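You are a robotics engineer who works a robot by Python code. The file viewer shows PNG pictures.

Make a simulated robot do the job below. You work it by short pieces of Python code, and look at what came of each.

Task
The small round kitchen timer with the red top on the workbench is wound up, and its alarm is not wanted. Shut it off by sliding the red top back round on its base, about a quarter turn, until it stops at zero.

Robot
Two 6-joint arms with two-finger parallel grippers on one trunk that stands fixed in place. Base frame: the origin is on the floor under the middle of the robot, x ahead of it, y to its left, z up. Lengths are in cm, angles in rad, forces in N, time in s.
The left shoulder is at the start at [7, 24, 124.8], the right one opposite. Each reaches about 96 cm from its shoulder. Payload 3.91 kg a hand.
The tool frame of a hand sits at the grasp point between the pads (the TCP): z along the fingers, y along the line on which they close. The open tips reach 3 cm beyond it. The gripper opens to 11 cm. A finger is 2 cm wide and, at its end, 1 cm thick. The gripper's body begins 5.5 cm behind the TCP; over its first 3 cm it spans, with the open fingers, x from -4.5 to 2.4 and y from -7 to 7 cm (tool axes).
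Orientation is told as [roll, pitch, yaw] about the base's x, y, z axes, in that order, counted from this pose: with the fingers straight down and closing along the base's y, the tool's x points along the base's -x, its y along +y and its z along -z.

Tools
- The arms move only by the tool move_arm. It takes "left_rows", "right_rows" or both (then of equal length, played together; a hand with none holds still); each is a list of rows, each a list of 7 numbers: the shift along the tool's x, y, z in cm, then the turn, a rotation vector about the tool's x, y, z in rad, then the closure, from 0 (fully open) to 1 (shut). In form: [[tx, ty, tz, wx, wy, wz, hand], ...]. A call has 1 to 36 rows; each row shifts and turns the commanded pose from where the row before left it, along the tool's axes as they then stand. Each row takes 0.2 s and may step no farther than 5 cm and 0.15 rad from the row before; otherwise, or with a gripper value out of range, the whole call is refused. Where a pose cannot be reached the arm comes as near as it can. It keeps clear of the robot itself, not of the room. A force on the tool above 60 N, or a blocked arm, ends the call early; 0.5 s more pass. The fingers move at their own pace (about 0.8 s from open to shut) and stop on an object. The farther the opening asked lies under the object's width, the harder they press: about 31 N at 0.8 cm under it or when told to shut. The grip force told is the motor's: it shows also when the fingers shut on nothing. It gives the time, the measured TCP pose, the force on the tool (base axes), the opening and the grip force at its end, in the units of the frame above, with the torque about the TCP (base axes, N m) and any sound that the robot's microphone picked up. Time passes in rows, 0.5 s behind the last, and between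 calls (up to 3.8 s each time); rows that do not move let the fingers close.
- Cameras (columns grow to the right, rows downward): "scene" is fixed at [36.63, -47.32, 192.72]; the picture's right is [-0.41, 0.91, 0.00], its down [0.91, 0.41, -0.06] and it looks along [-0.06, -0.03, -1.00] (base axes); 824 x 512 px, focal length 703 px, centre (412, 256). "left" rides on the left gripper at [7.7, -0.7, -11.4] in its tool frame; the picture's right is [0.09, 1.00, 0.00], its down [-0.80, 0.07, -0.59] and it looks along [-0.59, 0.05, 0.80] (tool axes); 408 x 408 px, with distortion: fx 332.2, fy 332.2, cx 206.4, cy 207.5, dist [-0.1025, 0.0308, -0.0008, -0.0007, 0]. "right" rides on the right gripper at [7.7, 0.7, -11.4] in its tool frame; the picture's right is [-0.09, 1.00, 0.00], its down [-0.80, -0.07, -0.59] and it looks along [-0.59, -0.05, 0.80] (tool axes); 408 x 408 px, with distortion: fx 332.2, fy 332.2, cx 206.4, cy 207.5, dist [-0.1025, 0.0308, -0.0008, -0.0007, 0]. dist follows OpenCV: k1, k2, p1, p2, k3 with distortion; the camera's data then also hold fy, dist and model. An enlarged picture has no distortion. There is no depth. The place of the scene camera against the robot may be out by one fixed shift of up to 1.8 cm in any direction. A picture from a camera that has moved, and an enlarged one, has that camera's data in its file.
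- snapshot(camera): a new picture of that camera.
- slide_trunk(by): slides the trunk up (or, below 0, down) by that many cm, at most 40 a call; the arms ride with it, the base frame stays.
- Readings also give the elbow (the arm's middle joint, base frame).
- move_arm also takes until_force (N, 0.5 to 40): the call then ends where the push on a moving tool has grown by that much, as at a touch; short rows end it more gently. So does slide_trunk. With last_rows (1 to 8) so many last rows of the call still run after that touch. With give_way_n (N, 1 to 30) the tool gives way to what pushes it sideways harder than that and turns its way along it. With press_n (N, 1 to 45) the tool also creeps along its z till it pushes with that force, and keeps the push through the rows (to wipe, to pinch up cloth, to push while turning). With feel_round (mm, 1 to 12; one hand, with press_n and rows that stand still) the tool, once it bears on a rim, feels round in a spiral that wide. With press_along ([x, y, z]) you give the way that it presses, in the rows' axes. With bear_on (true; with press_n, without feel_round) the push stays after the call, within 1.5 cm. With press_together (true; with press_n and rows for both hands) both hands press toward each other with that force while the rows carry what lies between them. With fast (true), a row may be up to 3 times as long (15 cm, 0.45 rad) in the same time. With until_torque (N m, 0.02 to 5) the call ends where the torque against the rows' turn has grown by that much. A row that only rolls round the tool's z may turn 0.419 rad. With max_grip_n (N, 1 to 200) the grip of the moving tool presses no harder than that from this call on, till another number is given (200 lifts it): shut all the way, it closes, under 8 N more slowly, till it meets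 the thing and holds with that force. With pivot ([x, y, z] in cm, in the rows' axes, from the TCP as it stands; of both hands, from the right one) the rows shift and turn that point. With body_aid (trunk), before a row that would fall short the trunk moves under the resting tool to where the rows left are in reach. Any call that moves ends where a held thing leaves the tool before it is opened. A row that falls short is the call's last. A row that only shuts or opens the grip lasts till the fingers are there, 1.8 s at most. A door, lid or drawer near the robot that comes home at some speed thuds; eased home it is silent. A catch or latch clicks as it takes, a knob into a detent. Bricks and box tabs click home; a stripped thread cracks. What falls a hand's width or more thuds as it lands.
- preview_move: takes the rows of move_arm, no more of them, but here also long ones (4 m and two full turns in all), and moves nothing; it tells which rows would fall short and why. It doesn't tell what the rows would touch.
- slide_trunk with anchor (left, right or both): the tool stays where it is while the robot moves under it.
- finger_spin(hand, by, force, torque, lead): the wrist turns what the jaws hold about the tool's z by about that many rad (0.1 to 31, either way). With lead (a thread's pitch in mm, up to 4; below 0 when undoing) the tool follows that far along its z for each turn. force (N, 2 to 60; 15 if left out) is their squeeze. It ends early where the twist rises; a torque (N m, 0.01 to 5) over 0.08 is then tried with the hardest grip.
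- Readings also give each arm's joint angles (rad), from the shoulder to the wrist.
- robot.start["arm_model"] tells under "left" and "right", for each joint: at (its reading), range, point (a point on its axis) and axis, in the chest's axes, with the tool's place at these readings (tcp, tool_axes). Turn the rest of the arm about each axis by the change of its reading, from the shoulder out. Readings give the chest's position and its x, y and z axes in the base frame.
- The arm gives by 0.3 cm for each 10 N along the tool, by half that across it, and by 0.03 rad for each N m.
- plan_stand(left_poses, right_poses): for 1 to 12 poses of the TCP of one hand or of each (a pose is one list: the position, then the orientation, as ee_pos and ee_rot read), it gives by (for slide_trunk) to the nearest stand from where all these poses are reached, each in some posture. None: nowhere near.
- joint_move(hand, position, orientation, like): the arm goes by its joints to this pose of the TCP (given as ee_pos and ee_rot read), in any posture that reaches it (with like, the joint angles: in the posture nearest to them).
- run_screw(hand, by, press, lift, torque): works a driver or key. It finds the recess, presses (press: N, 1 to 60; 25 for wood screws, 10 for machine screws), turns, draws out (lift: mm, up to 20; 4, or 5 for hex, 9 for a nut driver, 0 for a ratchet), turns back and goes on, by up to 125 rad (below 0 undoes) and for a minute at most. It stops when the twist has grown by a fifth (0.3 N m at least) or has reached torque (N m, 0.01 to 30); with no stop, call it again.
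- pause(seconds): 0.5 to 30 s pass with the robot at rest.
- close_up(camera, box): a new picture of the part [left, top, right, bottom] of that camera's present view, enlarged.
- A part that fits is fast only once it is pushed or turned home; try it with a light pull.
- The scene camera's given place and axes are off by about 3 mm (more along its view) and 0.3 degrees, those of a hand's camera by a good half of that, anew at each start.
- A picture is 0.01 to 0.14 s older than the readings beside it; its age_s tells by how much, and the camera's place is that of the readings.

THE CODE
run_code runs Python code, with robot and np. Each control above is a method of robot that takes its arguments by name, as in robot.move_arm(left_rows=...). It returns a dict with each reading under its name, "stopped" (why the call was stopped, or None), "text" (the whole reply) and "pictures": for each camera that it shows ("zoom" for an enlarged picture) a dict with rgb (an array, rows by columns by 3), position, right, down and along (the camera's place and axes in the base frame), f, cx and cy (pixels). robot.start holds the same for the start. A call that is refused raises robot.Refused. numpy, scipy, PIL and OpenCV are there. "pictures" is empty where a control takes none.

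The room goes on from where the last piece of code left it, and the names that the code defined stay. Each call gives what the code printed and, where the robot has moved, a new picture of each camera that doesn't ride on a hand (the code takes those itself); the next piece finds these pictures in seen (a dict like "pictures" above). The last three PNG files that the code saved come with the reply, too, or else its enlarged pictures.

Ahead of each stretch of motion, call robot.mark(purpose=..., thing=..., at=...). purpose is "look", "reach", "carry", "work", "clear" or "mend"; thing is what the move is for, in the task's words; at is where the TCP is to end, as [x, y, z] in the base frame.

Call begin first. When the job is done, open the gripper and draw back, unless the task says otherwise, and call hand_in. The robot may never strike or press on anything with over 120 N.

Request:
begin()

```text
The code runs in /workdir/runs/start0.
time: 0.0
left_ee_pos: [72.54, 23.94, 93.5]
left_ee_rot: [0.002, -0.001, 0.001]
left_wrist_force: [0.4, -0.2, 0.0]
left_moment: [0.03, 0.01, -0.03]
left_width: 11.0
left_grasp_force: 0.1
left_joint angles: [0.84, 0.0, 0.0, 1.18, 0.0, -2.016, 0.0]
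left_elbow: [38.84, 24.0, 98.8]
right_ee_pos: [38.23, -43.85, 115.64]
right_ee_rot: [0.0, -0.001, -0.001]
right_wrist_force: [0.2, -0.3, 0.8]
right_moment: [0.0, -0.03, -0.03]
right_width: 10.99
right_grasp_force: 0.1
right_joint angles: [0.113, 1.888, 0.0, 2.224, 1.892, -1.471, 0.62]
right_elbow: [7.79, -62.96, 137.85]
trunk travel left (down, up): [-74.3, 19.7]
chest position: [0.34, -0.27, 124.72]
chest axes: [[1.0, -0.0002, -0.0028], [0.0002, 1.0, 0.0013], [0.0028, -0.0013, 1.0]]
at 0 s; pictures: scene
```

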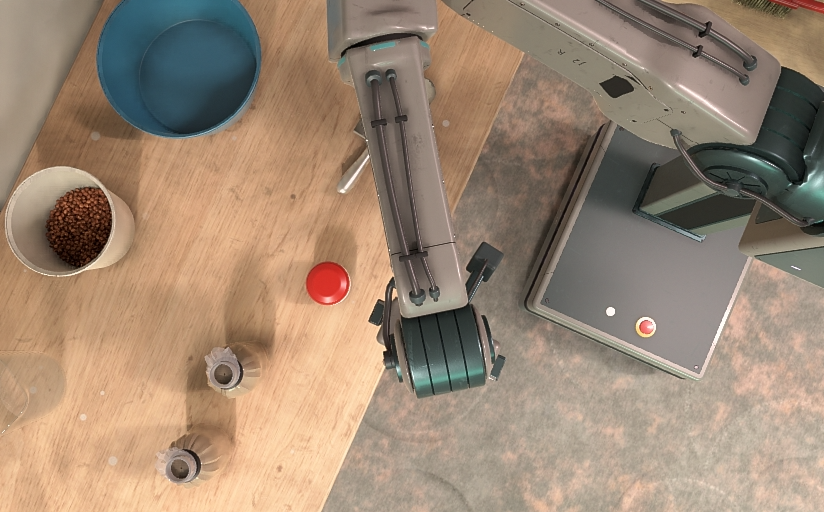

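```python
from PIL import Image
print(robot.start.keys())
s=robot.start['pictures']['scene']
print({k:v for k,v in s.items() if k!='rgb'})
r=robot.close_up(camera='scene',box=[278,240,378,325])
print({k:v for k,v in r['pictures']['zoom'].items() if k!='rgb'})
Image.fromarray(r['pictures']['zoom']['rgb']).save('a.png')
for c in ['left','right']:
    r=robot.snapshot(camera=c)
    print({k:v for k,v in r['pictures'][c].items() if k!='rgb'})
    Image.fromarray(r['pictures'][c]['rgb']).save(c+'.png')
print(robot.start['arm_model'])
```

```text
dict_keys(['stopped', 'text', 'time', 'left_ee_pos', 'left_ee_rot', 'left_wrist_force', 'left_moment', 'left_width', 'left_grasp_force', 'left_joint angles', 'left_elbow', 'right_ee_pos', 'right_ee_rot', 'right_wrist_force', 'right_moment', 'right_width', 'right_grasp_force', 'right_joint angles', 'right_elbow', 'trunk travel left (down, up)', 'chest position', 'chest axes', 'pictures', 'arm_model'])
{'position': array([ 36.63, -47.32, 192.72]), 'right': array([-0.4088,  0.9126,  0.    ]), 'down': array([ 0.9107,  0.408 , -0.0641]), 'along': array([-0.0585, -0.0262, -0.9979]), 'f': 703.4, 'cx': 412.0, 'cy': 256.0, 'age_s': 0.026}
{'position': array([ 36.63, -47.32, 192.72]), 'right': array([-0.4088,  0.9126,  0.    ]), 'down': array([ 0.9107,  0.408 , -0.0641]), 'along': array([-0.0585, -0.0262, -0.9979]), 'f': 4236.7, 'cx': 918.0, 'cy': 96.4, 'age_s': 0.026}
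{'position': array([ 64.67,  23.11, 104.94]), 'right': array([-8.780e-02,  9.961e-01, -7.000e-04]), 'down': array([0.8   , 0.071 , 0.5958]), 'along': array([ 0.5936,  0.0518, -0.8031]), 'f': 332.2, 'cx': 206.4, 'cy': 207.5, 'fy': 332.2, 'dist': array([-0.1025,  0.0308, -0.0008, -0.0007,  0.    ]), 'model': 'radial', 'age_s': 0.032}
{'position': array([ 30.47, -43.23, 127.05]), 'right': array([8.990e-02, 9.959e-01, 5.000e-04]), 'down': array([ 0.8016, -0.0726,  0.5935]), 'along': array([ 0.5911, -0.0529, -0.8048]), 'f': 332.2, 'cx': 206.4, 'cy': 207.5, 'fy': 332.2, 'dist': array([-0.1025,  0.0308, -0.0008, -0.0007,  0.    ]), 'model': 'radial', 'age_s': 0.04}
{'left': {'at': [0.83985, 0.0007, 0.0, 1.17984, 0.00087, -2.01551, 0.0], 'range': [[-1.15192, 2.96706], [-0.40143, 2.56563], [0.0, 0.0], [0.03491, 2.51327], [-2.86234, 2.86234], [-2.00713, 2.00713], [-3.00197, 3.00197]], 'point': [[6.65, 16.75, 0.07], [6.65, 24.17, 0.06], [15.83, 24.16, -8.13], [38.58, 24.16, -25.73], [49.82, 24.17, -22.5], [71.84, 24.19, -11.82], [71.88, 24.18, -17.32]], 'axis': [[0.0, -1.0, 0.0013], [0.6654, 0.001, 0.7465], [0.0, 0.0, 0.0], [0.0005, -1.0, 0.0009], [-0.8997, -0.0008, -0.4365], [0.0002, -1.0, 0.0016], [-0.0071, 0.0016, 1.0]], 'slides': [False, False, False, False, False, False, False], 'tcp': [71.98, 24.16, -30.82], 'tool_axes': [[-1.0, -0.0001, -0.0071], [-0.0001, 1.0, -0.0016], [0.0071, -0.0016, -1.0]]}, 'right': {'at': [0.11414, 1.88932, 0.0, 2.22407, 1.89246, -1.47061, 0.61977], 'range': [[-1.15192, 2.96706], [-0.40143, 2.56563], [0.0, 0.0], [0.03491, 2.51327], [-2.86234, 2.86234], [-2.00713, 2.00713], [-3.00197, 3.00197]], 'point': [[6.64, -16.41, 0.11], [6.64, -23.83, 0.12], [6.2, -35.51, 3.96], [7.13, -62.76, 13.15], [17.62, -57.62, 12.67], [37.48, -43.49, 10.3], [37.5, -43.5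, 4.8]], 'axis': [[0.0, -1.0, 0.0013], [-0.9932, -0.0002, -0.1167], [0.0, 0.0, 0.0], [-0.1108, 0.3143, 0.9428], [0.8109, 0.577, -0.0971], [0.5801, -0.8145, 0.0044], [0.0049, -0.0019, -1.0]], 'slides': [False, False, False, False, False, False, False], 'tcp': [37.57, -43.53, -8.7], 'tool_axes': [[-1.0, 0.0009, -0.0049], [0.0009, 1.0, -0.0019], [0.0049, -0.0019, -1.0]]}}
at 0 s; pictures: a.png, left.png, right.png
```

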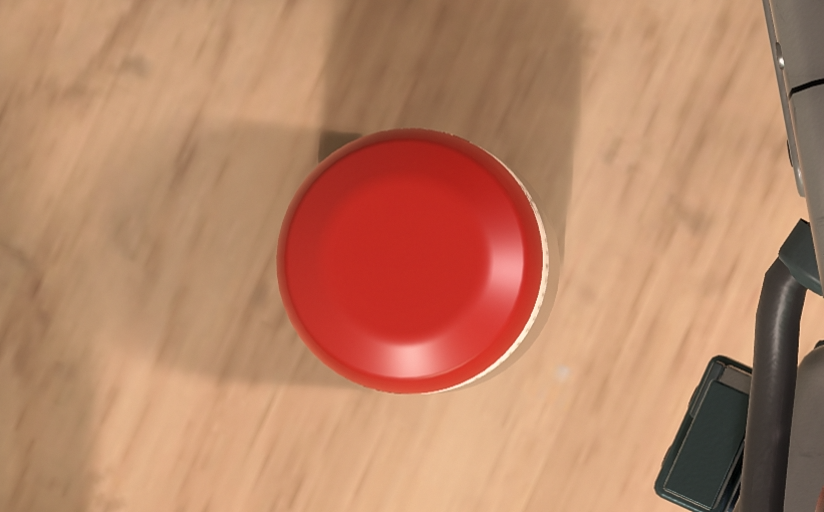

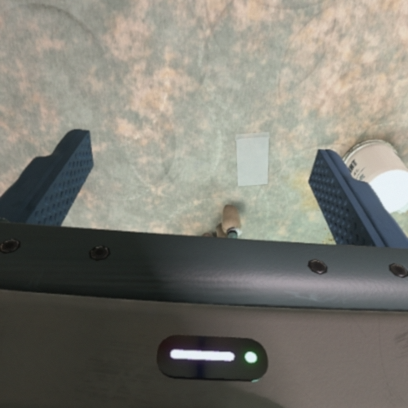

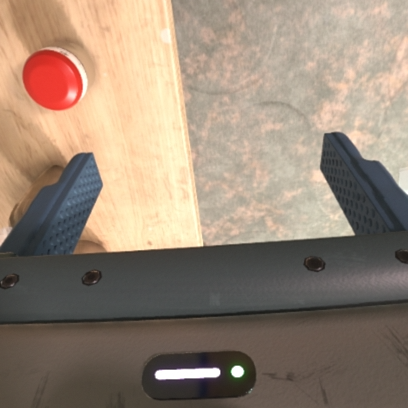

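```python
r=robot.close_up(camera='right',box=[10,35,100,125])
z=r['pictures']['zoom']; zr=z
print({k:v for k,v in z.items() if k!='rgb'}, z['rgb'].shape)
Image.fromarray(z['rgb']).resize((816,816),Image.LANCZOS).save('a.png')
print(r['text'])
```

```text
{'position': array([ 30.47, -43.23, 127.05]), 'right': array([8.990e-02, 9.959e-01, 5.000e-04]), 'down': array([ 0.8016, -0.0726,  0.5935]), 'along': array([ 0.5911, -0.0529, -0.8048]), 'f': 1362.1, 'cx': 851.0, 'cy': 749.4, 'age_s': 0.04} (408, 408, 3)
4.10 times; it has an f, cx and cy of its own
at 0 s; pictures: a.png
```

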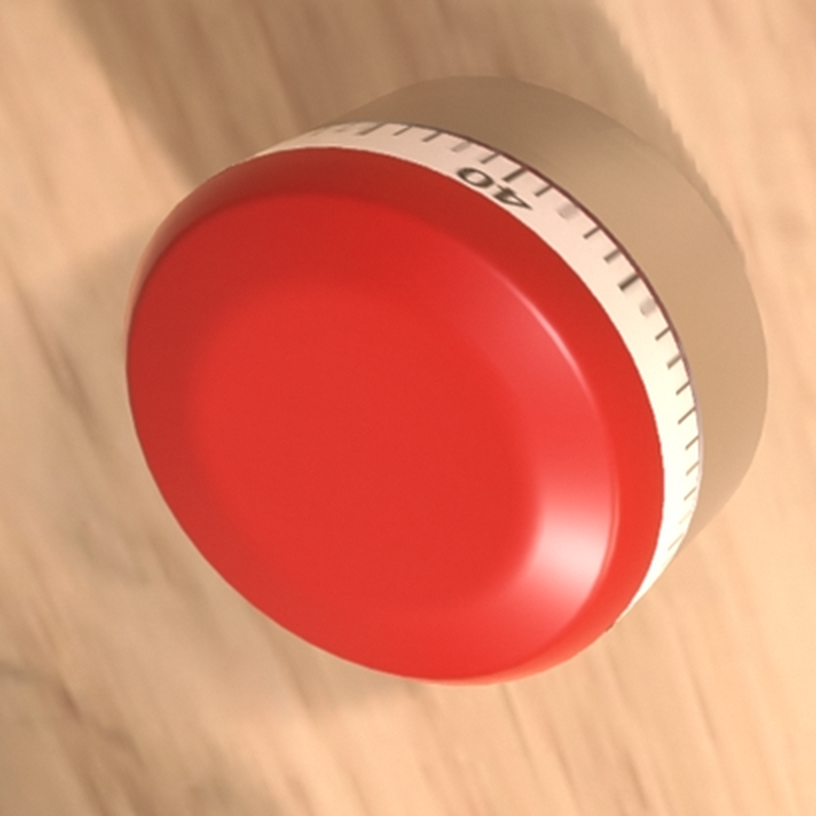

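```python
def ray(p,u,v):
    d=p['along']+p['right']*(u-p['cx'])/p['f']+p['down']*(v-p['cy'])/p['f']
    return np.array(p['position']),d/np.linalg.norm(d)
def tri(rs):
    A=np.zeros((3,3));b=np.zeros(3)
    for o,d in rs:
        M=np.eye(3)-np.outer(d,d);A+=M;b+=M@o
    x=np.linalg.solve(A,b)
    return x,[np.linalg.norm(np.cross(x-o,d)) for o,d in rs]
def onz(p,u,v,z):
    o,d=ray(p,u,v);return o+d*(z-o[2])/d[2]
def proj(p,X):
    d=np.array(X)-p['position'];w=d@p['along']
    return np.stack([p['cx']+p['f']*(d@p['right'])/w,p['cy']+p['f']*(d@p['down'])/w],-1)
zs=robot.close_up(camera='scene',box=[278,240,378,325])['pictures']['zoom']
X,e=tri([ray(zs,405,255),ray(zr,182,222)]);print(X,e)
print('diam',266/zs['f']*((X-zs['position'])@zs['along']))
for zt in [80,85,88,90]:
  print(zt)
  for n,uv in dict(e1=(522,55),e2=(323,511),sh1=(235,368),sh2=(200,455),tub=(85,225),bowl=(195,80),tool=(345,188)).items():
    print('  ',n,onz(s,*uv,zt).round(1))
Image.fromarray(s['rgb']).resize((1648,1024),Image.LANCZOS).save('a.png')
```

```text
[ 38.6321447  -59.63645288  93.46098314] [np.float64(0.5556854074737569), np.float64(0.5556854074737324)]
diam 6.231768321293759
80
   e1 [ -7.4 -47.3  80. ]
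   e2 [ 72.3 -46.6  80. ]
   sh1 [ 57.8 -68.7  80. ]
   sh2 [ 72.4 -67.9  80. ]
   tub [  47.  -100.4   80. ]
   bowl [ 18.2 -94.4  80. ]
   tool [ 24.4 -64.7  80. ]
85
   e1 [ -5.4 -47.3  85. ]
   e2 [ 70.7 -46.7  85. ]
   sh1 [ 56.9 -67.7  85. ]
   sh2 [ 70.8 -67.   85. ]
   tub [ 46.5 -98.   85. ]
   bowl [ 19.  -92.3  85. ]
   tool [ 24.9 -63.9  85. ]
88
   e1 [ -4.3 -47.3  88. ]
   e2 [ 69.8 -46.7  88. ]
   sh1 [ 56.3 -67.1  88. ]
   sh2 [ 69.9 -66.5  88. ]
   tub [ 46.2 -96.6  88. ]
   bowl [ 19.5 -91.   88. ]
   tool [ 25.3 -63.4  88. ]
90
   e1 [ -3.5 -47.3  90. ]
   e2 [ 69.2 -46.7  90. ]
   sh1 [ 55.9 -66.8  90. ]
   sh2 [ 69.2 -66.1  90. ]
   tub [ 46.1 -95.7  90. ]
   bowl [ 19.9 -90.2  90. ]
   tool [ 25.5 -63.1  90. ]
at 0 s; pictures: a.png
```

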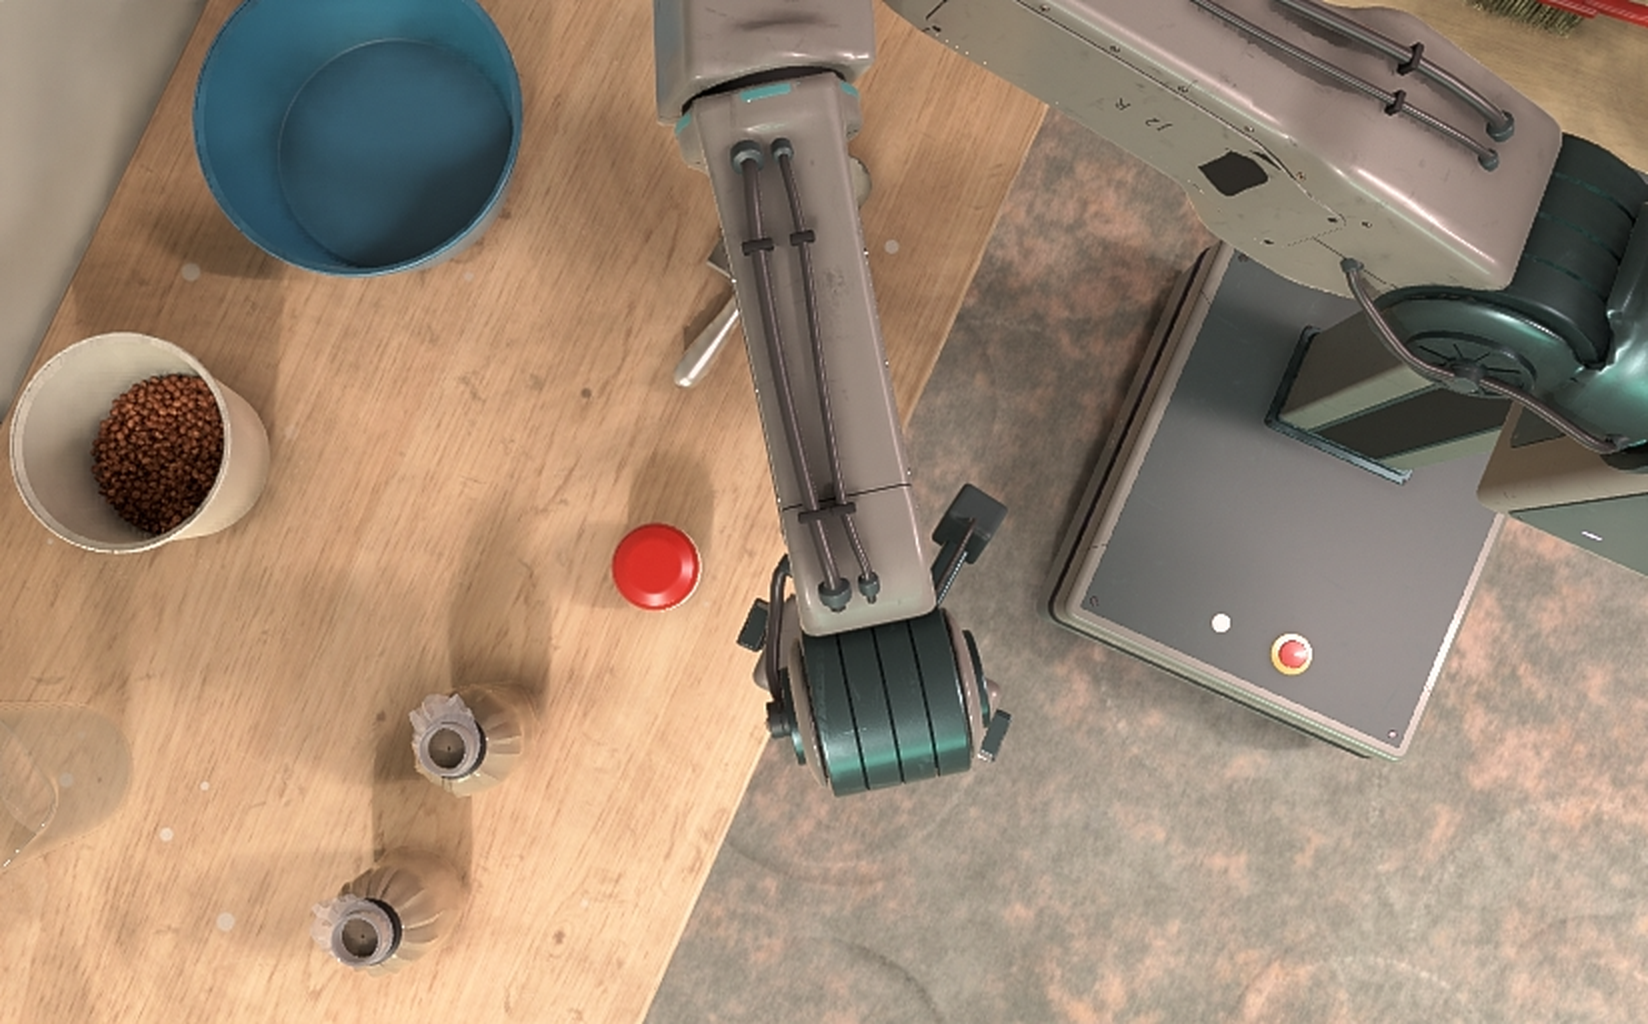

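```python
import cv2
from scipy.optimize import least_squares
z2=robot.close_up(camera='right',box=[40,35,102,97])['pictures']['zoom']
Image.fromarray(z2['rgb']).resize((1020,1020),Image.LANCZOS).save('a.png')
z3=robot.close_up(camera='right',box=[45,60,107,122])['pictures']['zoom']
Image.fromarray(z3['rgb']).resize((1020,1020),Image.LANCZOS).save('b.png')
# circles in zr (816 px coordinates)
upper=np.array([(250,160),(300,147),(350,148),(400,158),(450,178),(500,208),(550,249),(600,305),(635,365),(657,430),(664,490),(657,545),(635,597)])/2
lower=np.array([(350,122),(400,122),(450,133),(500,153),(550,183),(600,227),(650,290),(680,350),(697,410),(702,470),(693,525)])/2
bot=np.array([(400,89),(450,76),(500,76),(550,88),(600,113),(700,195),(740,260),(762,320),(768,380),(757,445),(730,497)])/2
def fitc(p,pts,R):
    def f(x):
        P=np.array([onz(p,u,v,x[2]) for u,v in pts]);return np.hypot(P[:,0]-x[0],P[:,1]-x[1])-R
    r=least_squares(f,[38.6,-59.6,91]);return r.x.round(2),np.abs(r.fun).max().round(3)
for R in [3.0,3.15,3.3]:
    print(R,fitc(zr,upper,R),fitc(zr,lower,R),fitc(zr,bot,R))
```

```text
3.0 (array([ 37.87, -59.07,  94.23]), np.float64(0.014)) (array([ 37.75, -58.79,  93.52]), np.float64(0.011)) (array([ 37.92, -59.23,  89.27]), np.float64(0.03))
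3.15 (array([ 38.24, -59.87,  92.59]), np.float64(0.015)) (array([ 38.11, -59.56,  91.84]), np.float64(0.012)) (array([ 38.29, -60.03,  87.38]), np.float64(0.031))
3.3 (array([ 38.61, -60.66,  90.95]), np.float64(0.016)) (array([ 38.48, -60.34,  90.16]), np.float64(0.012)) (array([ 38.66, -60.83,  85.49]), np.float64(0.033))
at 0 s; pictures: a.png, b.png
```

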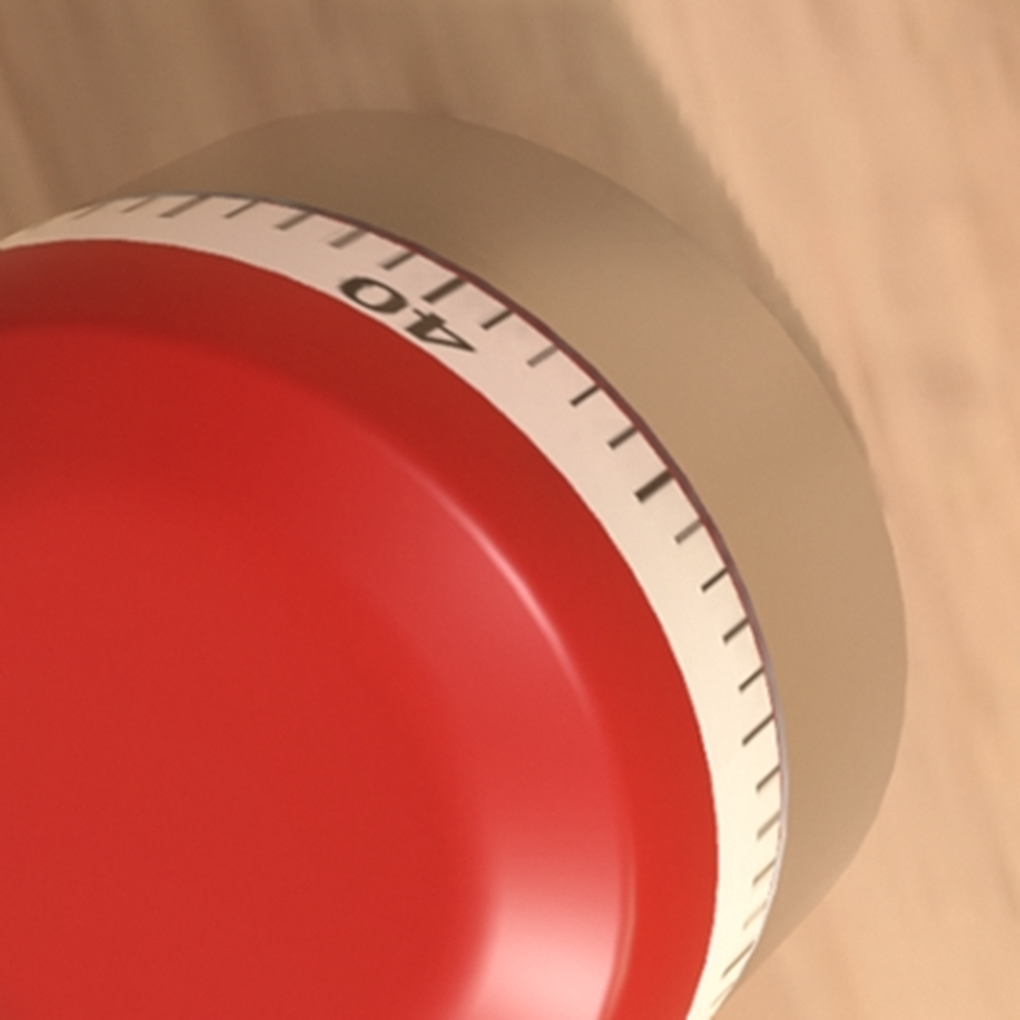

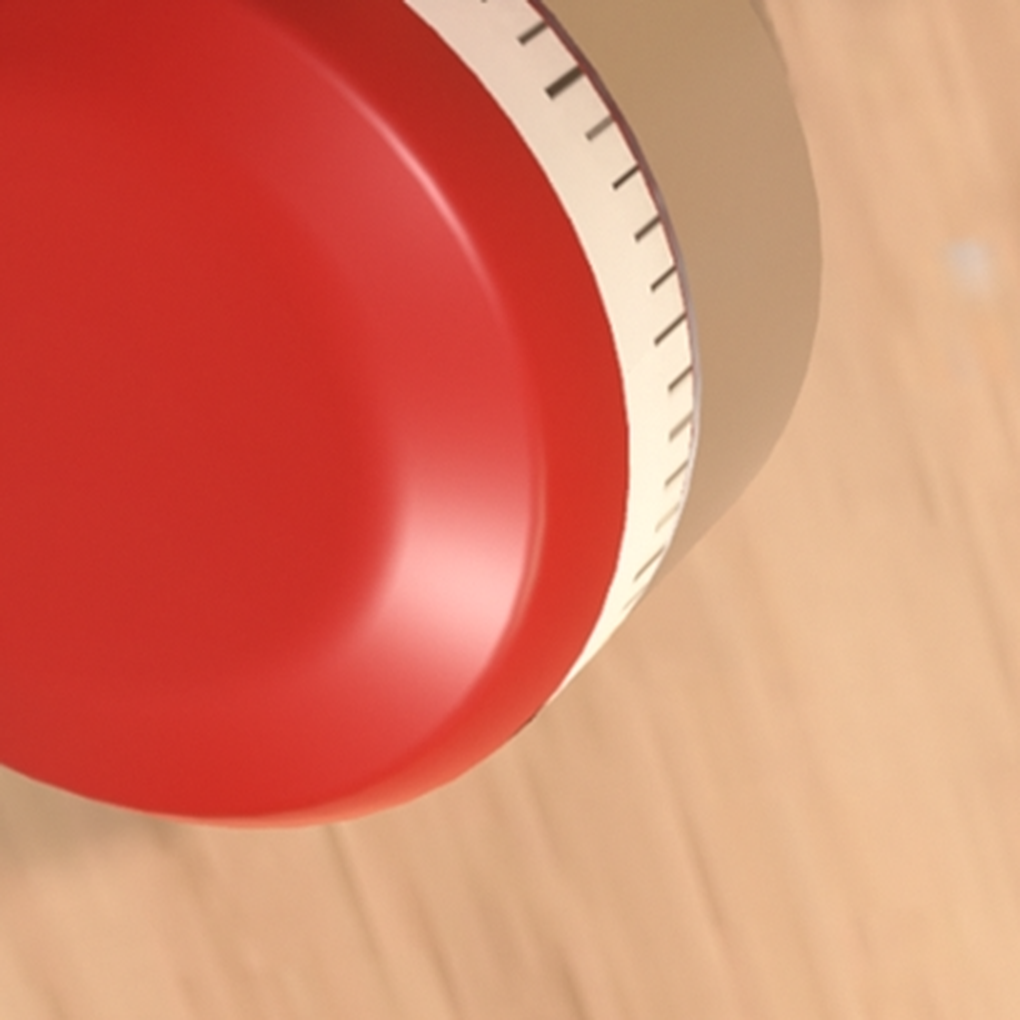

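```python
def fitall(R):
    def f(x):
        o=[]
        for pts,z,r in [(upper,x[2],R),(lower,x[3],x[5]),(bot,x[4],x[6])]:
            P=np.array([onz(zr,u,v,z) for u,v in pts]);o+=list(np.hypot(P[:,0]-x[0],P[:,1]-x[1])-r)
        return o
    r=least_squares(f,[38.2,-59.6,92.6,91.5,87.5,R,R]);return r.x.round(2),np.abs(r.fun).max().round(3)
x,e=fitall(3.12);print(x,e)
C=x[:2]
for n,uv in dict(t40=(465,275),t35=(668,472),t45=(185,195),t30=(775,720)).items():
    P=onz(z2,uv[0]*.4,uv[1]*.4,x[3]);print(n,np.degrees(np.arctan2(*(P[:2]-C)[::-1])),np.hypot(*(P[:2]-C)))
P=onz(zr,306,313,x[2]-.2);print('dark',np.degrees(np.arctan2(*(P[:2]-C)[::-1])))
for b in [[300,258,362,310]]:
    z4=robot.close_up(camera='scene',box=b)['pictures']['zoom']
    Image.fromarray(z4['rgb']).resize((1648,1024),Image.LANCZOS).save('a.png')
from scipy.spatial.transform import Rotation as Rot
R0=np.diag([-1.,1,-1])
def rpy2R(rpy): return Rot.from_euler('xyz',rpy).as_matrix()@R0
def R2rpy(R): return Rot.from_matrix(R@R0).as_euler('xyz')
for az in [-90,-70,-50]:
  for tilt in [0,20,40]:
    a=np.radians(az);t=np.radians(tilt)
    zt=np.array([np.cos(a)*np.cos(t),np.sin(a)*np.cos(t),-np.sin(t)])
    for sg in [1,-1]:
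        yt=sg*np.array([-np.sin(a),np.cos(a),0]);xt=np.cross(yt,zt)
        if xt[2]<0: continue
        pose=[38.2,-59.7,90]+list(R2rpy(np.c_[xt,yt,zt]))
        r=robot.plan_stand(left_poses=[pose],right_poses=[[38.2,-59.7,95,0,0,0]])
        print(az,tilt,r['text'])
```

```text
[ 38.16 -59.72  92.91  91.51  88.12   3.17   3.1 ] 0.029
t40 141.67024150012764 3.1737673103910247
t35 112.4624678456643 3.14101537070288
t45 173.99935704688284 3.129841901307215
t30 82.4441390748572 3.151449866785276
dark 33.39916545746747
solution.py:74: UserWarning: Gimbal lock detected. Setting third angle to zero since it is not possible to uniquely determine all angles.
-90 0 by: None
-90 20 by: None
-90 40 by: None
-70 0 by: None
-70 20 by: None
-70 40 by: None
-50 0 by: None
-50 20 by: None
-50 40 by: None
at 0 s; pictures: scene, a.png
```

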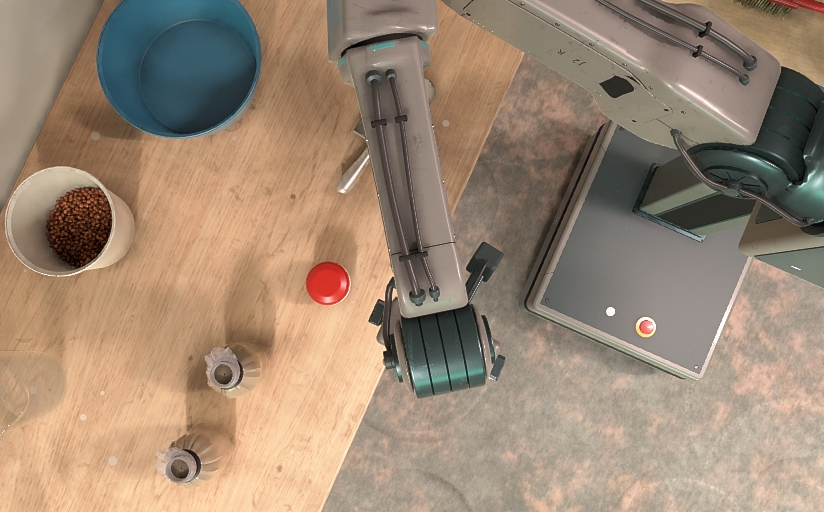

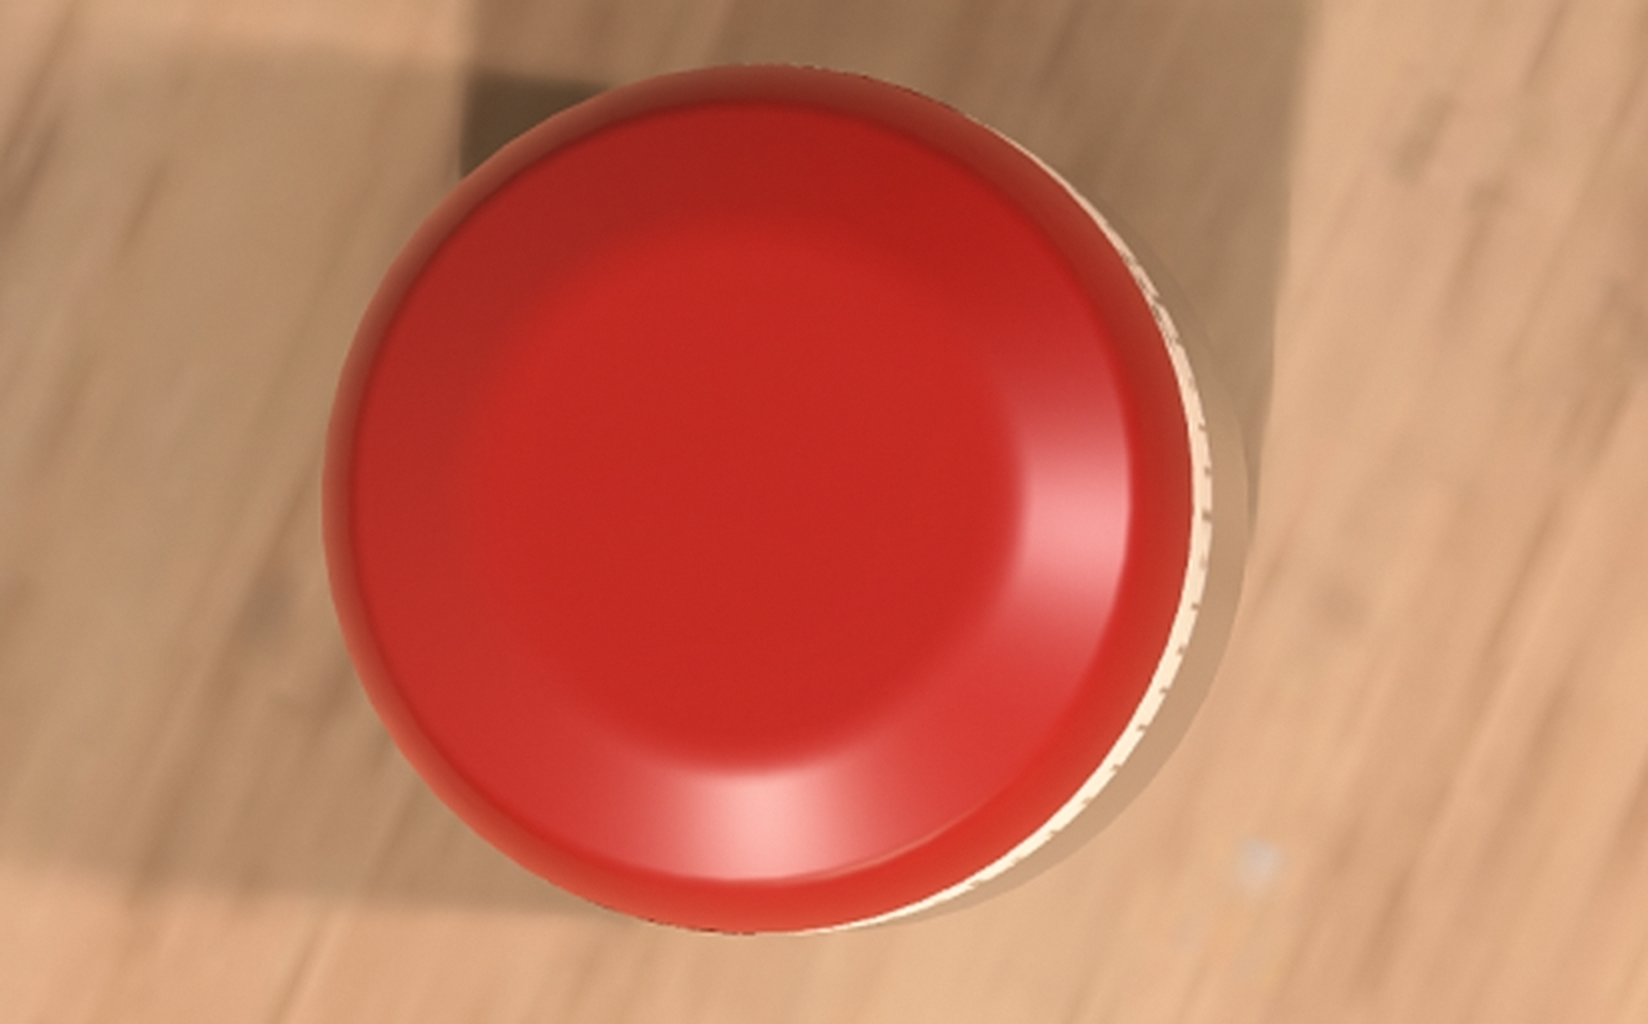

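```python
def rows_from(p0,Ra,poses,g):
    out=[];p=np.array(p0,float);R=Ra
    for i,(q,Q) in enumerate(poses):
        t=R.T@(np.array(q)-p);w=Rot.from_matrix(R.T@Q).as_rotvec()
        out.append([*map(float,t),*map(float,w),float(g[i] if hasattr(g,'__len__') else g)]);p=np.array(q);R=Q
    return out
m=robot.start['arm_model']['right']
cp=np.array(robot.start['chest position']);cA=np.array(robot.start['chest axes']).T
def fk(q):
    p=np.array(m['tcp']);R=np.array(m['tool_axes']).T
    for i in range(6,-1,-1):
        a=np.array(m['axis'][i])
        if np.linalg.norm(a)<.1: continue
        Q=Rot.from_rotvec(a*(q[i]-m['at'][i])).as_matrix();o=np.array(m['point'][i])
        p=o+Q@(p-o);R=Q@R
    return cp+cA@p,cA@R
def ik(p,R,q0):
    def f(q):
        a,b=fk(q);return np.r_[a-p,30*Rot.from_matrix(b@R.T).as_rotvec(),q[2]]
    return least_squares(f,q0).x
q=np.array(m['at'])
for yaw in [0,30,60,100,150,170]:
    q=ik(np.array([38.2,-59.7,95]),rpy2R([0,0,np.radians(yaw)]),q);print(yaw,q.round(2))
p0=np.array(robot.start['right_ee_pos']);Ra=rpy2R(robot.start['right_ee_rot'])
poses=[([38.2,-59.7,103],rpy2R([0,0,np.radians(55)])),([38.2,-59.7,95],rpy2R([0,0,np.radians(55)]))]+[([38.2,-59.7,95],rpy2R([0,0,np.radians(y)])) for y in range(65,200,10)]
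print(robot.preview_move(right_rows=rows_from(p0,Ra,poses,0))['text'])
print(onz(s,485,242,128),onz(s,503,254,128))
```

```text
0 [-0.32  1.57  0.    1.8   1.5  -1.33  0.24]
30 [-0.32  1.57  0.    1.8   1.5  -1.33 -0.28]
60 [-0.32  1.57 -0.    1.8   1.5  -1.33 -0.81]
100 [-0.32  1.57  0.    1.8   1.5  -1.33 -1.51]
150 [-0.32  1.57  0.    1.8   1.5  -1.33 -2.38]
170 [-0.32  1.57 -0.    1.8   1.5  -1.33 -2.73]
right hand would fall short: row 1, 2, 3, 4, 5, 6, 7, 8, 9, 10, 11, 12, 13, 14, 15, 16 (row 1: the arm can't take that pose from this posture; short by 18.1 cm and 0.855 rad; the last pose is in reach with the trunk moved by 15.0 cm; with body_aid the robot looks for a place from which the rows are in reach)
[ 28.89886283 -43.39828401 128.        ] [ 29.23656444 -41.43617869 128.        ]
at 0 s; pictures: scene
```

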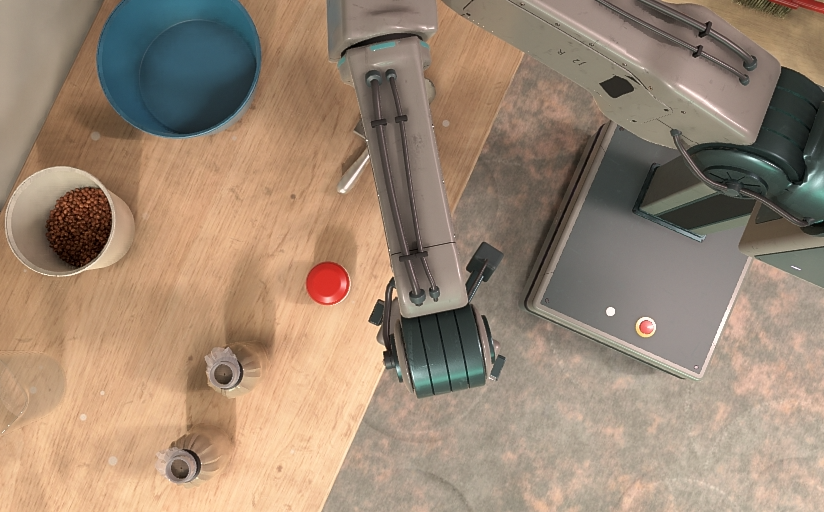

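```python
def ikr(p,R,q0,dz):
    q=ik(np.array(p)-[0,0,dz],R,q0);a,b=fk(q);return q,np.linalg.norm(a+[0,0,dz]-p)
def elbow(q,dz):
    p=np.array(m['point'][3])
    for i in (1,0):
        Q=Rot.from_rotvec(np.array(m['axis'][i])*(q[i]-m['at'][i])).as_matrix();o=np.array(m['point'][i]);p=o+Q@(p-o)
    return cp+cA@p+[0,0,dz]
for dz in [0,10,15,17,19.5]:
    for zz in [95,100,105]:
        for j2 in [1.9,1.2]:
            q0=np.array(m['at']);q0[1]=j2;q0[0]=-0.5;q0[3]=1.6
            q,e=ikr([38.2,-59.7,zz],rpy2R([0,0,1.0]),q0,dz);print(dz,zz,q.round(2),round(e,2),elbow(q,dz).round(0))
for zz in [95,100,105]:
    print(zz,robot.plan_stand(right_poses=[[38.2,-59.7,zz,0,0,1.0],[38.2,-59.7,zz,0,0,2.6]])['text'])
```

```text
0 95 [-0.32  1.57 -0.    1.8   1.5  -1.33 -0.76] 3.32 [  9. -65. 124.]
0 95 [-0.32  1.57  0.    1.8   1.5  -1.33 -0.76] 3.32 [  9. -65. 124.]
0 100 [-0.18  1.57 -0.    1.81  1.53 -1.49 -0.76] 4.16 [  9. -65. 124.]
0 100 [-0.18  1.57  0.    1.81  1.53 -1.49 -0.76] 4.16 [  9. -65. 124.]
0 105 [-0.03  1.57 -0.    1.81  1.57 -1.64 -0.76] 4.52 [  9. -65. 125.]
0 105 [-0.03  1.57 -0.    1.81  1.57 -1.64 -0.76] 4.52 [  9. -65. 125.]
10 95 [-0.59  1.57 -0.    1.78  1.44 -1.   -0.75] 0.11 [  9. -65. 134.]
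10 95 [-0.59  1.57 -0.    1.78  1.44 -1.   -0.75] 0.11 [  9. -65. 134.]
10 100 [-0.46  1.57 -0.    1.79  1.47 -1.16 -0.76] 1.97 [  9. -65. 134.]
10 100 [-0.46  1.57 -0.    1.79  1.47 -1.16 -0.76] 1.97 [  9. -65. 134.]
10 105 [-0.32  1.57 -0.    1.8   1.5  -1.33 -0.76] 3.32 [  9. -65. 134.]
10 105 [-0.32  1.57  0.    1.8   1.5  -1.33 -0.76] 3.32 [  9. -65. 134.]
15 95 [-1.05  1.95  0.    1.7   1.72 -0.49 -0.74] 0.0 [ 21. -62. 146.]
15 95 [-0.33  1.19  0.    1.7   1.15 -1.29 -0.87] 0.0 [  4. -62. 125.]
15 100 [-0.59  1.57 -0.    1.78  1.44 -1.   -0.75] 0.11 [  9. -65. 139.]
15 100 [-0.59  1.57 -0.    1.78  1.44 -1.   -0.75] 0.11 [  9. -65. 139.]
15 105 [-0.46  1.57 -0.    1.79  1.47 -1.16 -0.76] 1.97 [  9. -65. 139.]
15 105 [-0.46  1.57 -0.    1.79  1.47 -1.16 -0.76] 1.97 [  9. -65. 139.]
17 95 [-1.16  2.02  0.    1.67  1.81 -0.38 -0.77] 0.0 [ 24. -61. 147.]
17 95 [-0.3   1.12  0.    1.67  1.09 -1.31 -0.91] 0.0 [  4. -61. 124.]
17 100 [-0.42  1.34 -0.    1.75  1.27 -1.2  -0.81] 0.0 [  5. -64. 133.]
17 100 [-0.42  1.34  0.    1.75  1.27 -1.2  -0.81] 0.0 [  5. -64. 133.]
17 105 [-0.51  1.57 -0.    1.78  1.45 -1.1  -0.76] 1.29 [  9. -65. 141.]
17 105 [-0.51  1.57  0.    1.78  1.45 -1.1  -0.76] 1.29 [  9. -65. 141.]
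19.5 95 [-1.28  2.11 -0.    1.62  1.97 -0.27 -0.85] 0.0 [ 28. -59. 148.]
19.5 95 [-0.26  1.04 -0.    1.62  1.03 -1.33 -0.96] 0.0 [  3. -59. 124.]
19.5 100 [-1.02  1.93 -0.    1.71  1.7  -0.52 -0.74] 0.0 [ 20. -63. 150.]
19.5 100 [-0.34  1.21  0.    1.71  1.17 -1.28 -0.86] 0.0 [  4. -63. 130.]
19.5 105 [-0.57  1.57  0.    1.78  1.44 -1.02 -0.75] 0.32 [  9. -65. 143.]
19.5 105 [-0.57  1.57  0.    1.78  1.44 -1.02 -0.75] 0.32 [  9. -65. 143.]
95 by: -40.0
100 by: -30.0
105 by: -30.0
at 0 s; pictures: scene
```

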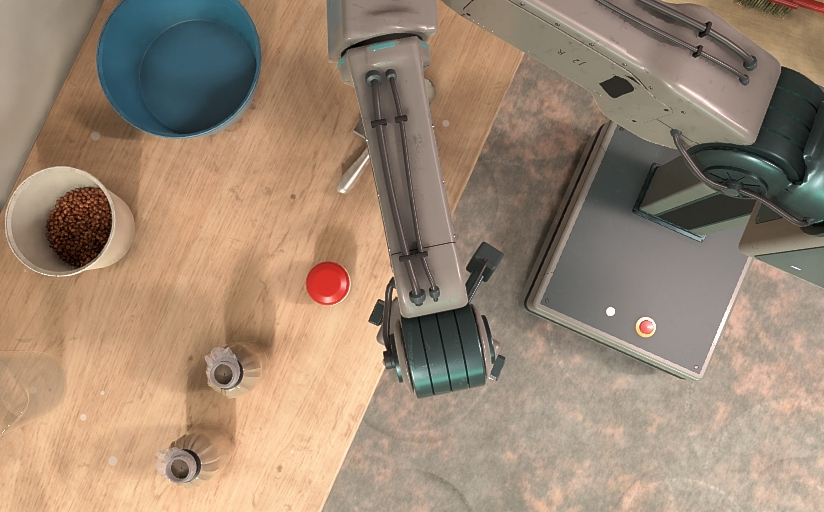

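```python
dz=19.3
qa=np.array(m['at'])
for d in [5,10,15,dz]:
    qa,e=ikr(p0,Ra,qa,d);print(d,qa.round(2),round(e,2))
for hov in [[38.2,-59.7,102],[38.6,-58.5,103],[38.2,-57.5,104]]:
    qh,e=ikr(hov,rpy2R([0,0,np.radians(60)]),np.array([-0.34,1.1,0,1.71,1.17,-1.28,-0.86]),dz);print(hov,qh.round(2),e)
    for st in [qa,np.array(m['at'])]:
        for t in np.linspace(0,1,9):
            a,b=fk(st+(qh-st)*t);print('   ',(a+[0,0,dz]).round(1),R2rpy(b).round(2))
        print()
```

```text
5 [ 0.03  1.76  0.    2.24  1.74 -1.48  0.66] 0.0
10 [-0.06  1.66 -0.    2.25  1.6  -1.46  0.69] 0.0
15 [-0.29  1.77 -0.    2.24  1.54 -1.22  0.71] 0.0
19.3 [-0.5   1.9  -0.    2.22  1.49 -0.98  0.76] 0.0
[38.2, -59.7, 102] [-0.41  1.33 -0.    1.75  1.26 -1.21 -0.87] 4.243558480597232e-12
    [ 38.2 -43.8 115.6] [ 0. -0. -0.]
    [ 39.3 -46.1 114.6] [-0.01 -0.02  0.13]
    [ 40.1 -48.3 113.5] [-0.02 -0.04  0.27]
    [ 40.6 -50.6 112.1] [-0.03 -0.04  0.4 ]
    [ 40.7 -52.8 110.5] [-0.04 -0.04  0.53]
    [ 40.5 -54.8 108.7] [-0.04 -0.03  0.66]
    [ 40.  -56.7 106.7] [-0.04 -0.02  0.79]
    [ 39.3 -58.3 104.4] [-0.02 -0.01  0.92]
    [ 38.2 -59.7 102. ] [-0.   -0.    1.05]

    [ 37.9 -43.8 135.2] [-0. -0. -0.]
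    [ 40.1 -45.4 132.2] [ 0.02 -0.03  0.14]
    [ 41.9 -47.3 128.9] [ 0.03 -0.05  0.28]
    [ 43.1 -49.2 125.1] [ 0.03 -0.07  0.41]
    [ 43.7 -51.3 121. ] [ 0.02 -0.08  0.54]
    [ 43.5 -53.4 116.5] [ 0.01 -0.08  0.66]
    [ 42.6 -55.6 111.8] [-0.01 -0.06  0.79]
    [ 40.9 -57.7 106.9] [-0.01 -0.04  0.92]
    [ 38.2 -59.7 102. ] [-0.   -0.    1.05]

[38.6, -58.5, 103] [-0.39  1.33  0.    1.78  1.25 -1.24 -0.83] 3.551468447591245e-11
    [ 38.2 -43.8 115.6] [ 0. -0. -0.]
    [ 39.3 -46.  114.7] [-0.01 -0.02  0.13]
    [ 40.  -48.1 113.6] [-0.02 -0.04  0.27]
    [ 40.4 -50.2 112.4] [-0.03 -0.04  0.4 ]
    [ 40.6 -52.2 110.9] [-0.04 -0.04  0.53]
    [ 40.5 -54.1 109.2] [-0.04 -0.03  0.66]
    [ 40.1 -55.8 107.4] [-0.04 -0.02  0.79]
    [ 39.5 -57.3 105.3] [-0.02 -0.01  0.92]
    [ 38.6 -58.5 103. ] [ 0.   -0.    1.05]

    [ 37.9 -43.8 135.2] [-0. -0. -0.]
    [ 40.  -45.4 132.3] [ 0.02 -0.03  0.14]
    [ 41.7 -47.1 129. ] [ 0.03 -0.05  0.28]
    [ 42.8 -48.9 125.4] [ 0.03 -0.07  0.41]
    [ 43.4 -50.8 121.4] [ 0.02 -0.08  0.54]
    [ 43.3 -52.8 117. ] [ 0.   -0.07  0.66]
    [ 42.5 -54.8 112.5] [-0.01 -0.06  0.79]
    [ 41.  -56.7 107.8] [-0.01 -0.03  0.92]
    [ 38.6 -58.5 103. ] [ 0.   -0.    1.05]

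[38.2, -57.5, 104] [-0.46  1.42 -0.    1.83  1.3  -1.17 -0.77] 1.9349475984119847e-12
    [ 38.2 -43.8 115.6] [ 0. -0. -0.]
    [ 39.  -45.7 114.7] [-0.   -0.02  0.13]
    [ 39.6 -47.5 113.6] [-0.01 -0.03  0.27]
    [ 40.  -49.4 112.3] [-0.02 -0.03  0.4 ]
    [ 40.1 -51.2 111. ] [-0.02 -0.03  0.53]
    [ 40.  -52.9 109.4] [-0.03 -0.02  0.66]
    [ 39.6 -54.6 107.8] [-0.02 -0.02  0.79]
    [ 39.  -56.1 106. ] [-0.02 -0.01  0.92]
    [ 38.2 -57.5 104. ] [ 0.   -0.    1.05]

    [ 37.9 -43.8 135.2] [-0. -0. -0.]
    [ 39.8 -45.2 132.2] [ 0.02 -0.02  0.14]
    [ 41.3 -46.7 128.9] [ 0.03 -0.04  0.27]
    [ 42.4 -48.3 125.2] [ 0.03 -0.05  0.4 ]
    [ 42.9 -50.  121.3] [ 0.02 -0.06  0.53]
    [ 42.7 -51.8 117.2] [ 0.01 -0.06  0.66]
    [ 42.  -53.7 112.8] [ 0.   -0.05  0.79]
    [ 40.4 -55.6 108.4] [-0.   -0.03  0.92]
    [ 38.2 -57.5 104. ] [ 0.   -0.    1.05]
at 0 s; pictures: none, as the robot has not moved
```

```python
robot.mark(purpose='reach',thing='red top of the kitchen timer',at=[38.2,-59.6,102])
r=robot.slide_trunk(by=19.3,anchor='right');print(r['text'])
```

```text
time: 3.6
left_ee_pos: [72.63, 23.88, 112.78]
left_ee_rot: [0.002, 0.0, 0.001]
left_wrist_force: [-0.5, 0.3, -0.4]
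left_moment: [-0.01, 0.06, 0.01]
left_width: 11.0
left_grasp_force: 0.0
left_joint angles: [0.84, 0.0, 0.0, 1.182, 0.0, -2.016, -0.002]
left_elbow: [38.98, 24.01, 118.14]
right_ee_pos: [38.24, -43.78, 115.52]
right_ee_rot: [0.002, 0.001, 0.001]
right_wrist_force: [-0.3, 0.1, -0.3]
right_moment: [-0.02, 0.01, -0.03]
right_width: 10.99
right_grasp_force: 0.1
right_joint angles: [-0.103, 1.272, 0.0, 2.227, 1.271, -1.667, 0.627]
right_elbow: [7.64, -63.35, 132.12]
trunk travel left (down, up): [-93.6, 0.4]
chest position: [0.55, -0.17, 144.07]
chest axes: [[1.0, 0.0, -0.0028], [0.0, 1.0, 0.0013], [0.0028, -0.0013, 1.0]]
at 4 s; pictures: scene
```

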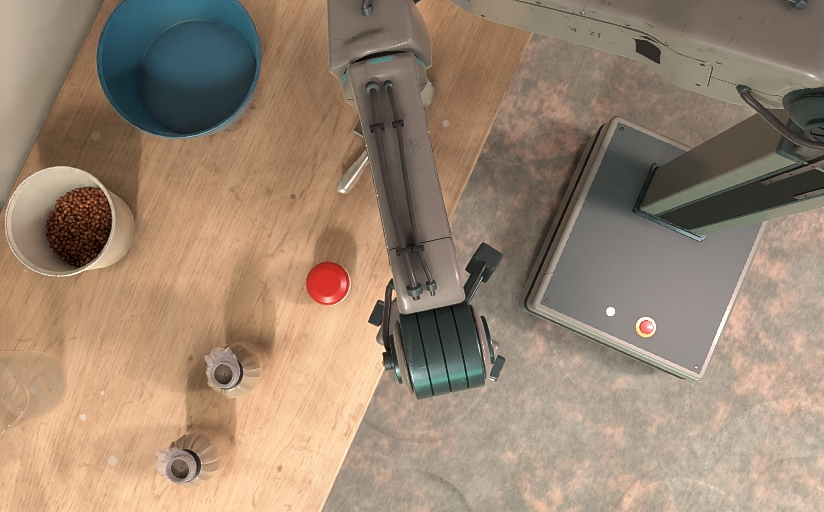

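```python
last=r
p0=np.array(r['right_ee_pos']);Ra=rpy2R(r['right_ee_rot'])
hov=np.array([38.2,-59.7,101.0]);Y0=np.radians(58)
N=12
poses=[]
for i in range(1,N+1):
    t=i/N;u=t*t*(3-2*t)
    poses.append((p0+(hov-p0)*u,rpy2R([0,0,Y0*u])))
app=rows_from(p0,Ra,poses,0)
ex=[([38.2,-59.7,z_],rpy2R([0,0,Y0])) for z_ in (99,97,95)]+[([38.2,-59.7,95],rpy2R([0,0,Y0+0.14*k])) for k in range(1,17)]
print(robot.preview_move(right_rows=rows_from(p0,Ra,poses+ex,0))['text'])
```

```text
right hand would fall short: row 5, 7, 8 (row 5: the arm can't take that pose from this posture; short by 1.0 cm and 0.035 rad; another posture of the arm reaches the last pose; with body_aid the robot looks for a place from which the rows are in reach)
at 4 s; pictures: scene
```

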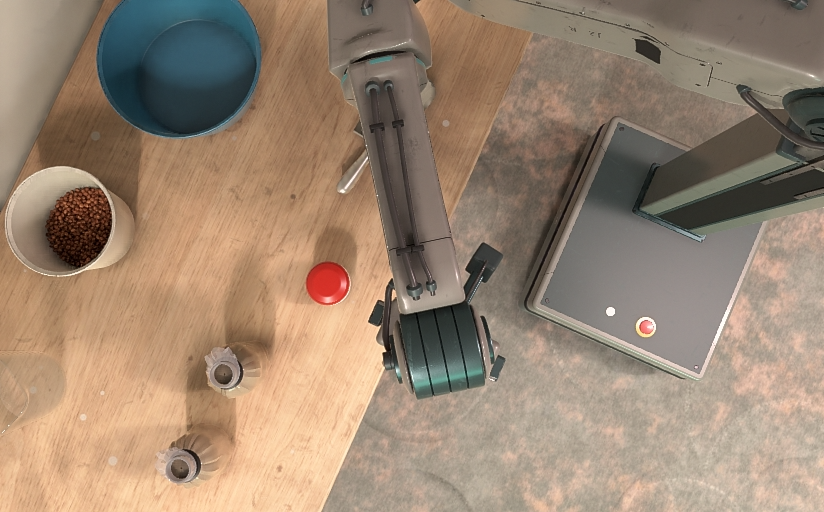

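```python
poses=[]
for i in range(1,N+1):
    t=i/N;u=t*t*(3-2*t)
    poses.append((p0+(hov-p0)*u+4*u*(1-u)*np.array([2.0,0,-1.2]),rpy2R([0,0,Y0*u])))
q=np.array(last['right_joint angles'])
for p_,R_ in poses:
    q,e=ikr(p_,R_,q,19.3);print(p_.round(1),q.round(2),round(e,2))
app=rows_from(p0,Ra,poses,0)
print(robot.preview_move(right_rows=rows_from(p0,Ra,poses+ex,0))['text'])
```

```text
[ 38.4 -44.1 115.1] [-0.09  1.22  0.    2.21  1.24 -1.7   0.58] 0.0
[ 38.8 -45.  114.1] [-0.1   1.22  0.    2.17  1.22 -1.68  0.49] 0.0
[ 39.3 -46.3 112.6] [-0.13  1.21 -0.    2.13  1.2  -1.65  0.36] 0.0
[ 39.8 -47.9 110.8] [-0.15  1.2   0.    2.07  1.18 -1.61  0.2 ] 0.0
[ 40.1 -49.8 108.9] [-0.18  1.2   0.    2.01  1.16 -1.56  0.02] 0.0
[ 40.2 -51.7 107.1] [-0.21  1.2   0.    1.95  1.15 -1.51 -0.16] 0.0
[ 40.1 -53.7 105.3] [-0.24  1.2   0.    1.89  1.15 -1.45 -0.34] 0.0
[ 39.7 -55.6 103.8] [-0.27  1.22 -0.    1.83  1.16 -1.4  -0.5 ] 0.0
[ 39.3 -57.2 102.6] [-0.31  1.23  0.    1.79  1.18 -1.34 -0.64] 0.0
[ 38.8 -58.5 101.7] [-0.34  1.25  0.    1.76  1.19 -1.29 -0.75] 0.0
[ 38.4 -59.4 101.2] [-0.36  1.26 -0.    1.74  1.21 -1.26 -0.83] 0.0
[ 38.2 -59.7 101. ] [-0.37  1.27  0.    1.73  1.22 -1.25 -0.85] 0.0
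right hand would fall short: row 31 (row 31: joint 6 at its end (1 is at the shoulder); short by 0.1 cm and 0.14 rad; another posture of the arm reaches the last pose; with body_aid the robot looks for a place from which the rows are in reach)
at 4 s; pictures: scene
```

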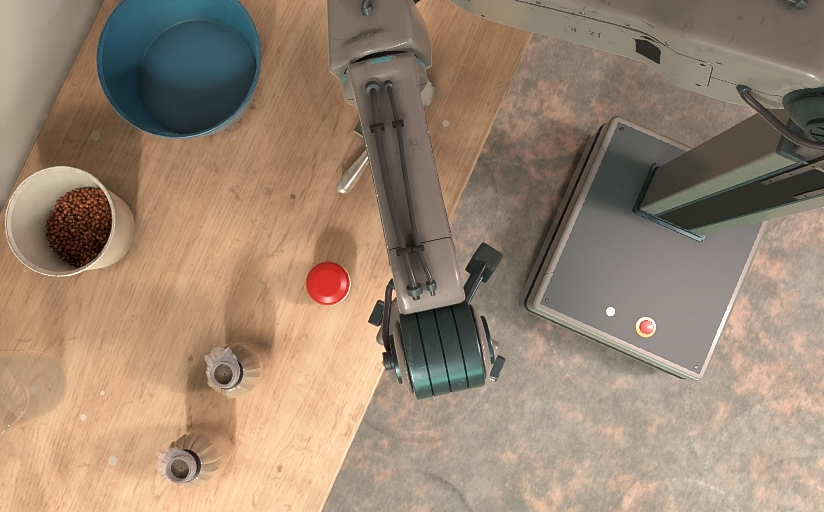

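```python
robot.mark(purpose='reach',thing='red top of the kitchen timer',at=[38.2,-59.7,101])
last=robot.move_arm(right_rows=app)
def show(r):
    print('\n'.join(l for l in r['text'].split('\n') if not l.startswith(('left_','chest axes'))))
show(last)
h=robot.snapshot(camera='right')['pictures']['right']
Image.fromarray(h['rgb']).resize((816,816),Image.LANCZOS).save('a.png')
```

```text
time: 7.4
right_ee_pos: [38.03, -59.72, 101.24]
right_ee_rot: [-0.003, 0.004, 1.009]
right_wrist_force: [0.7, 0.1, 0.4]
right_moment: [0.03, 0.04, 0.01]
right_width: 10.99
right_grasp_force: 0.0
right_joint angles: [-0.435, 1.337, 0.0, 1.754, 1.253, -1.185, -0.813]
right_elbow: [4.8, -64.14, 134.6]
right joints allow a turn about the tool's z of: [3.84, -2.094]
trunk travel left (down, up): [-93.6, 0.4]
chest position: [0.55, -0.2, 144.06]
at 7 s; pictures: scene, a.png
```

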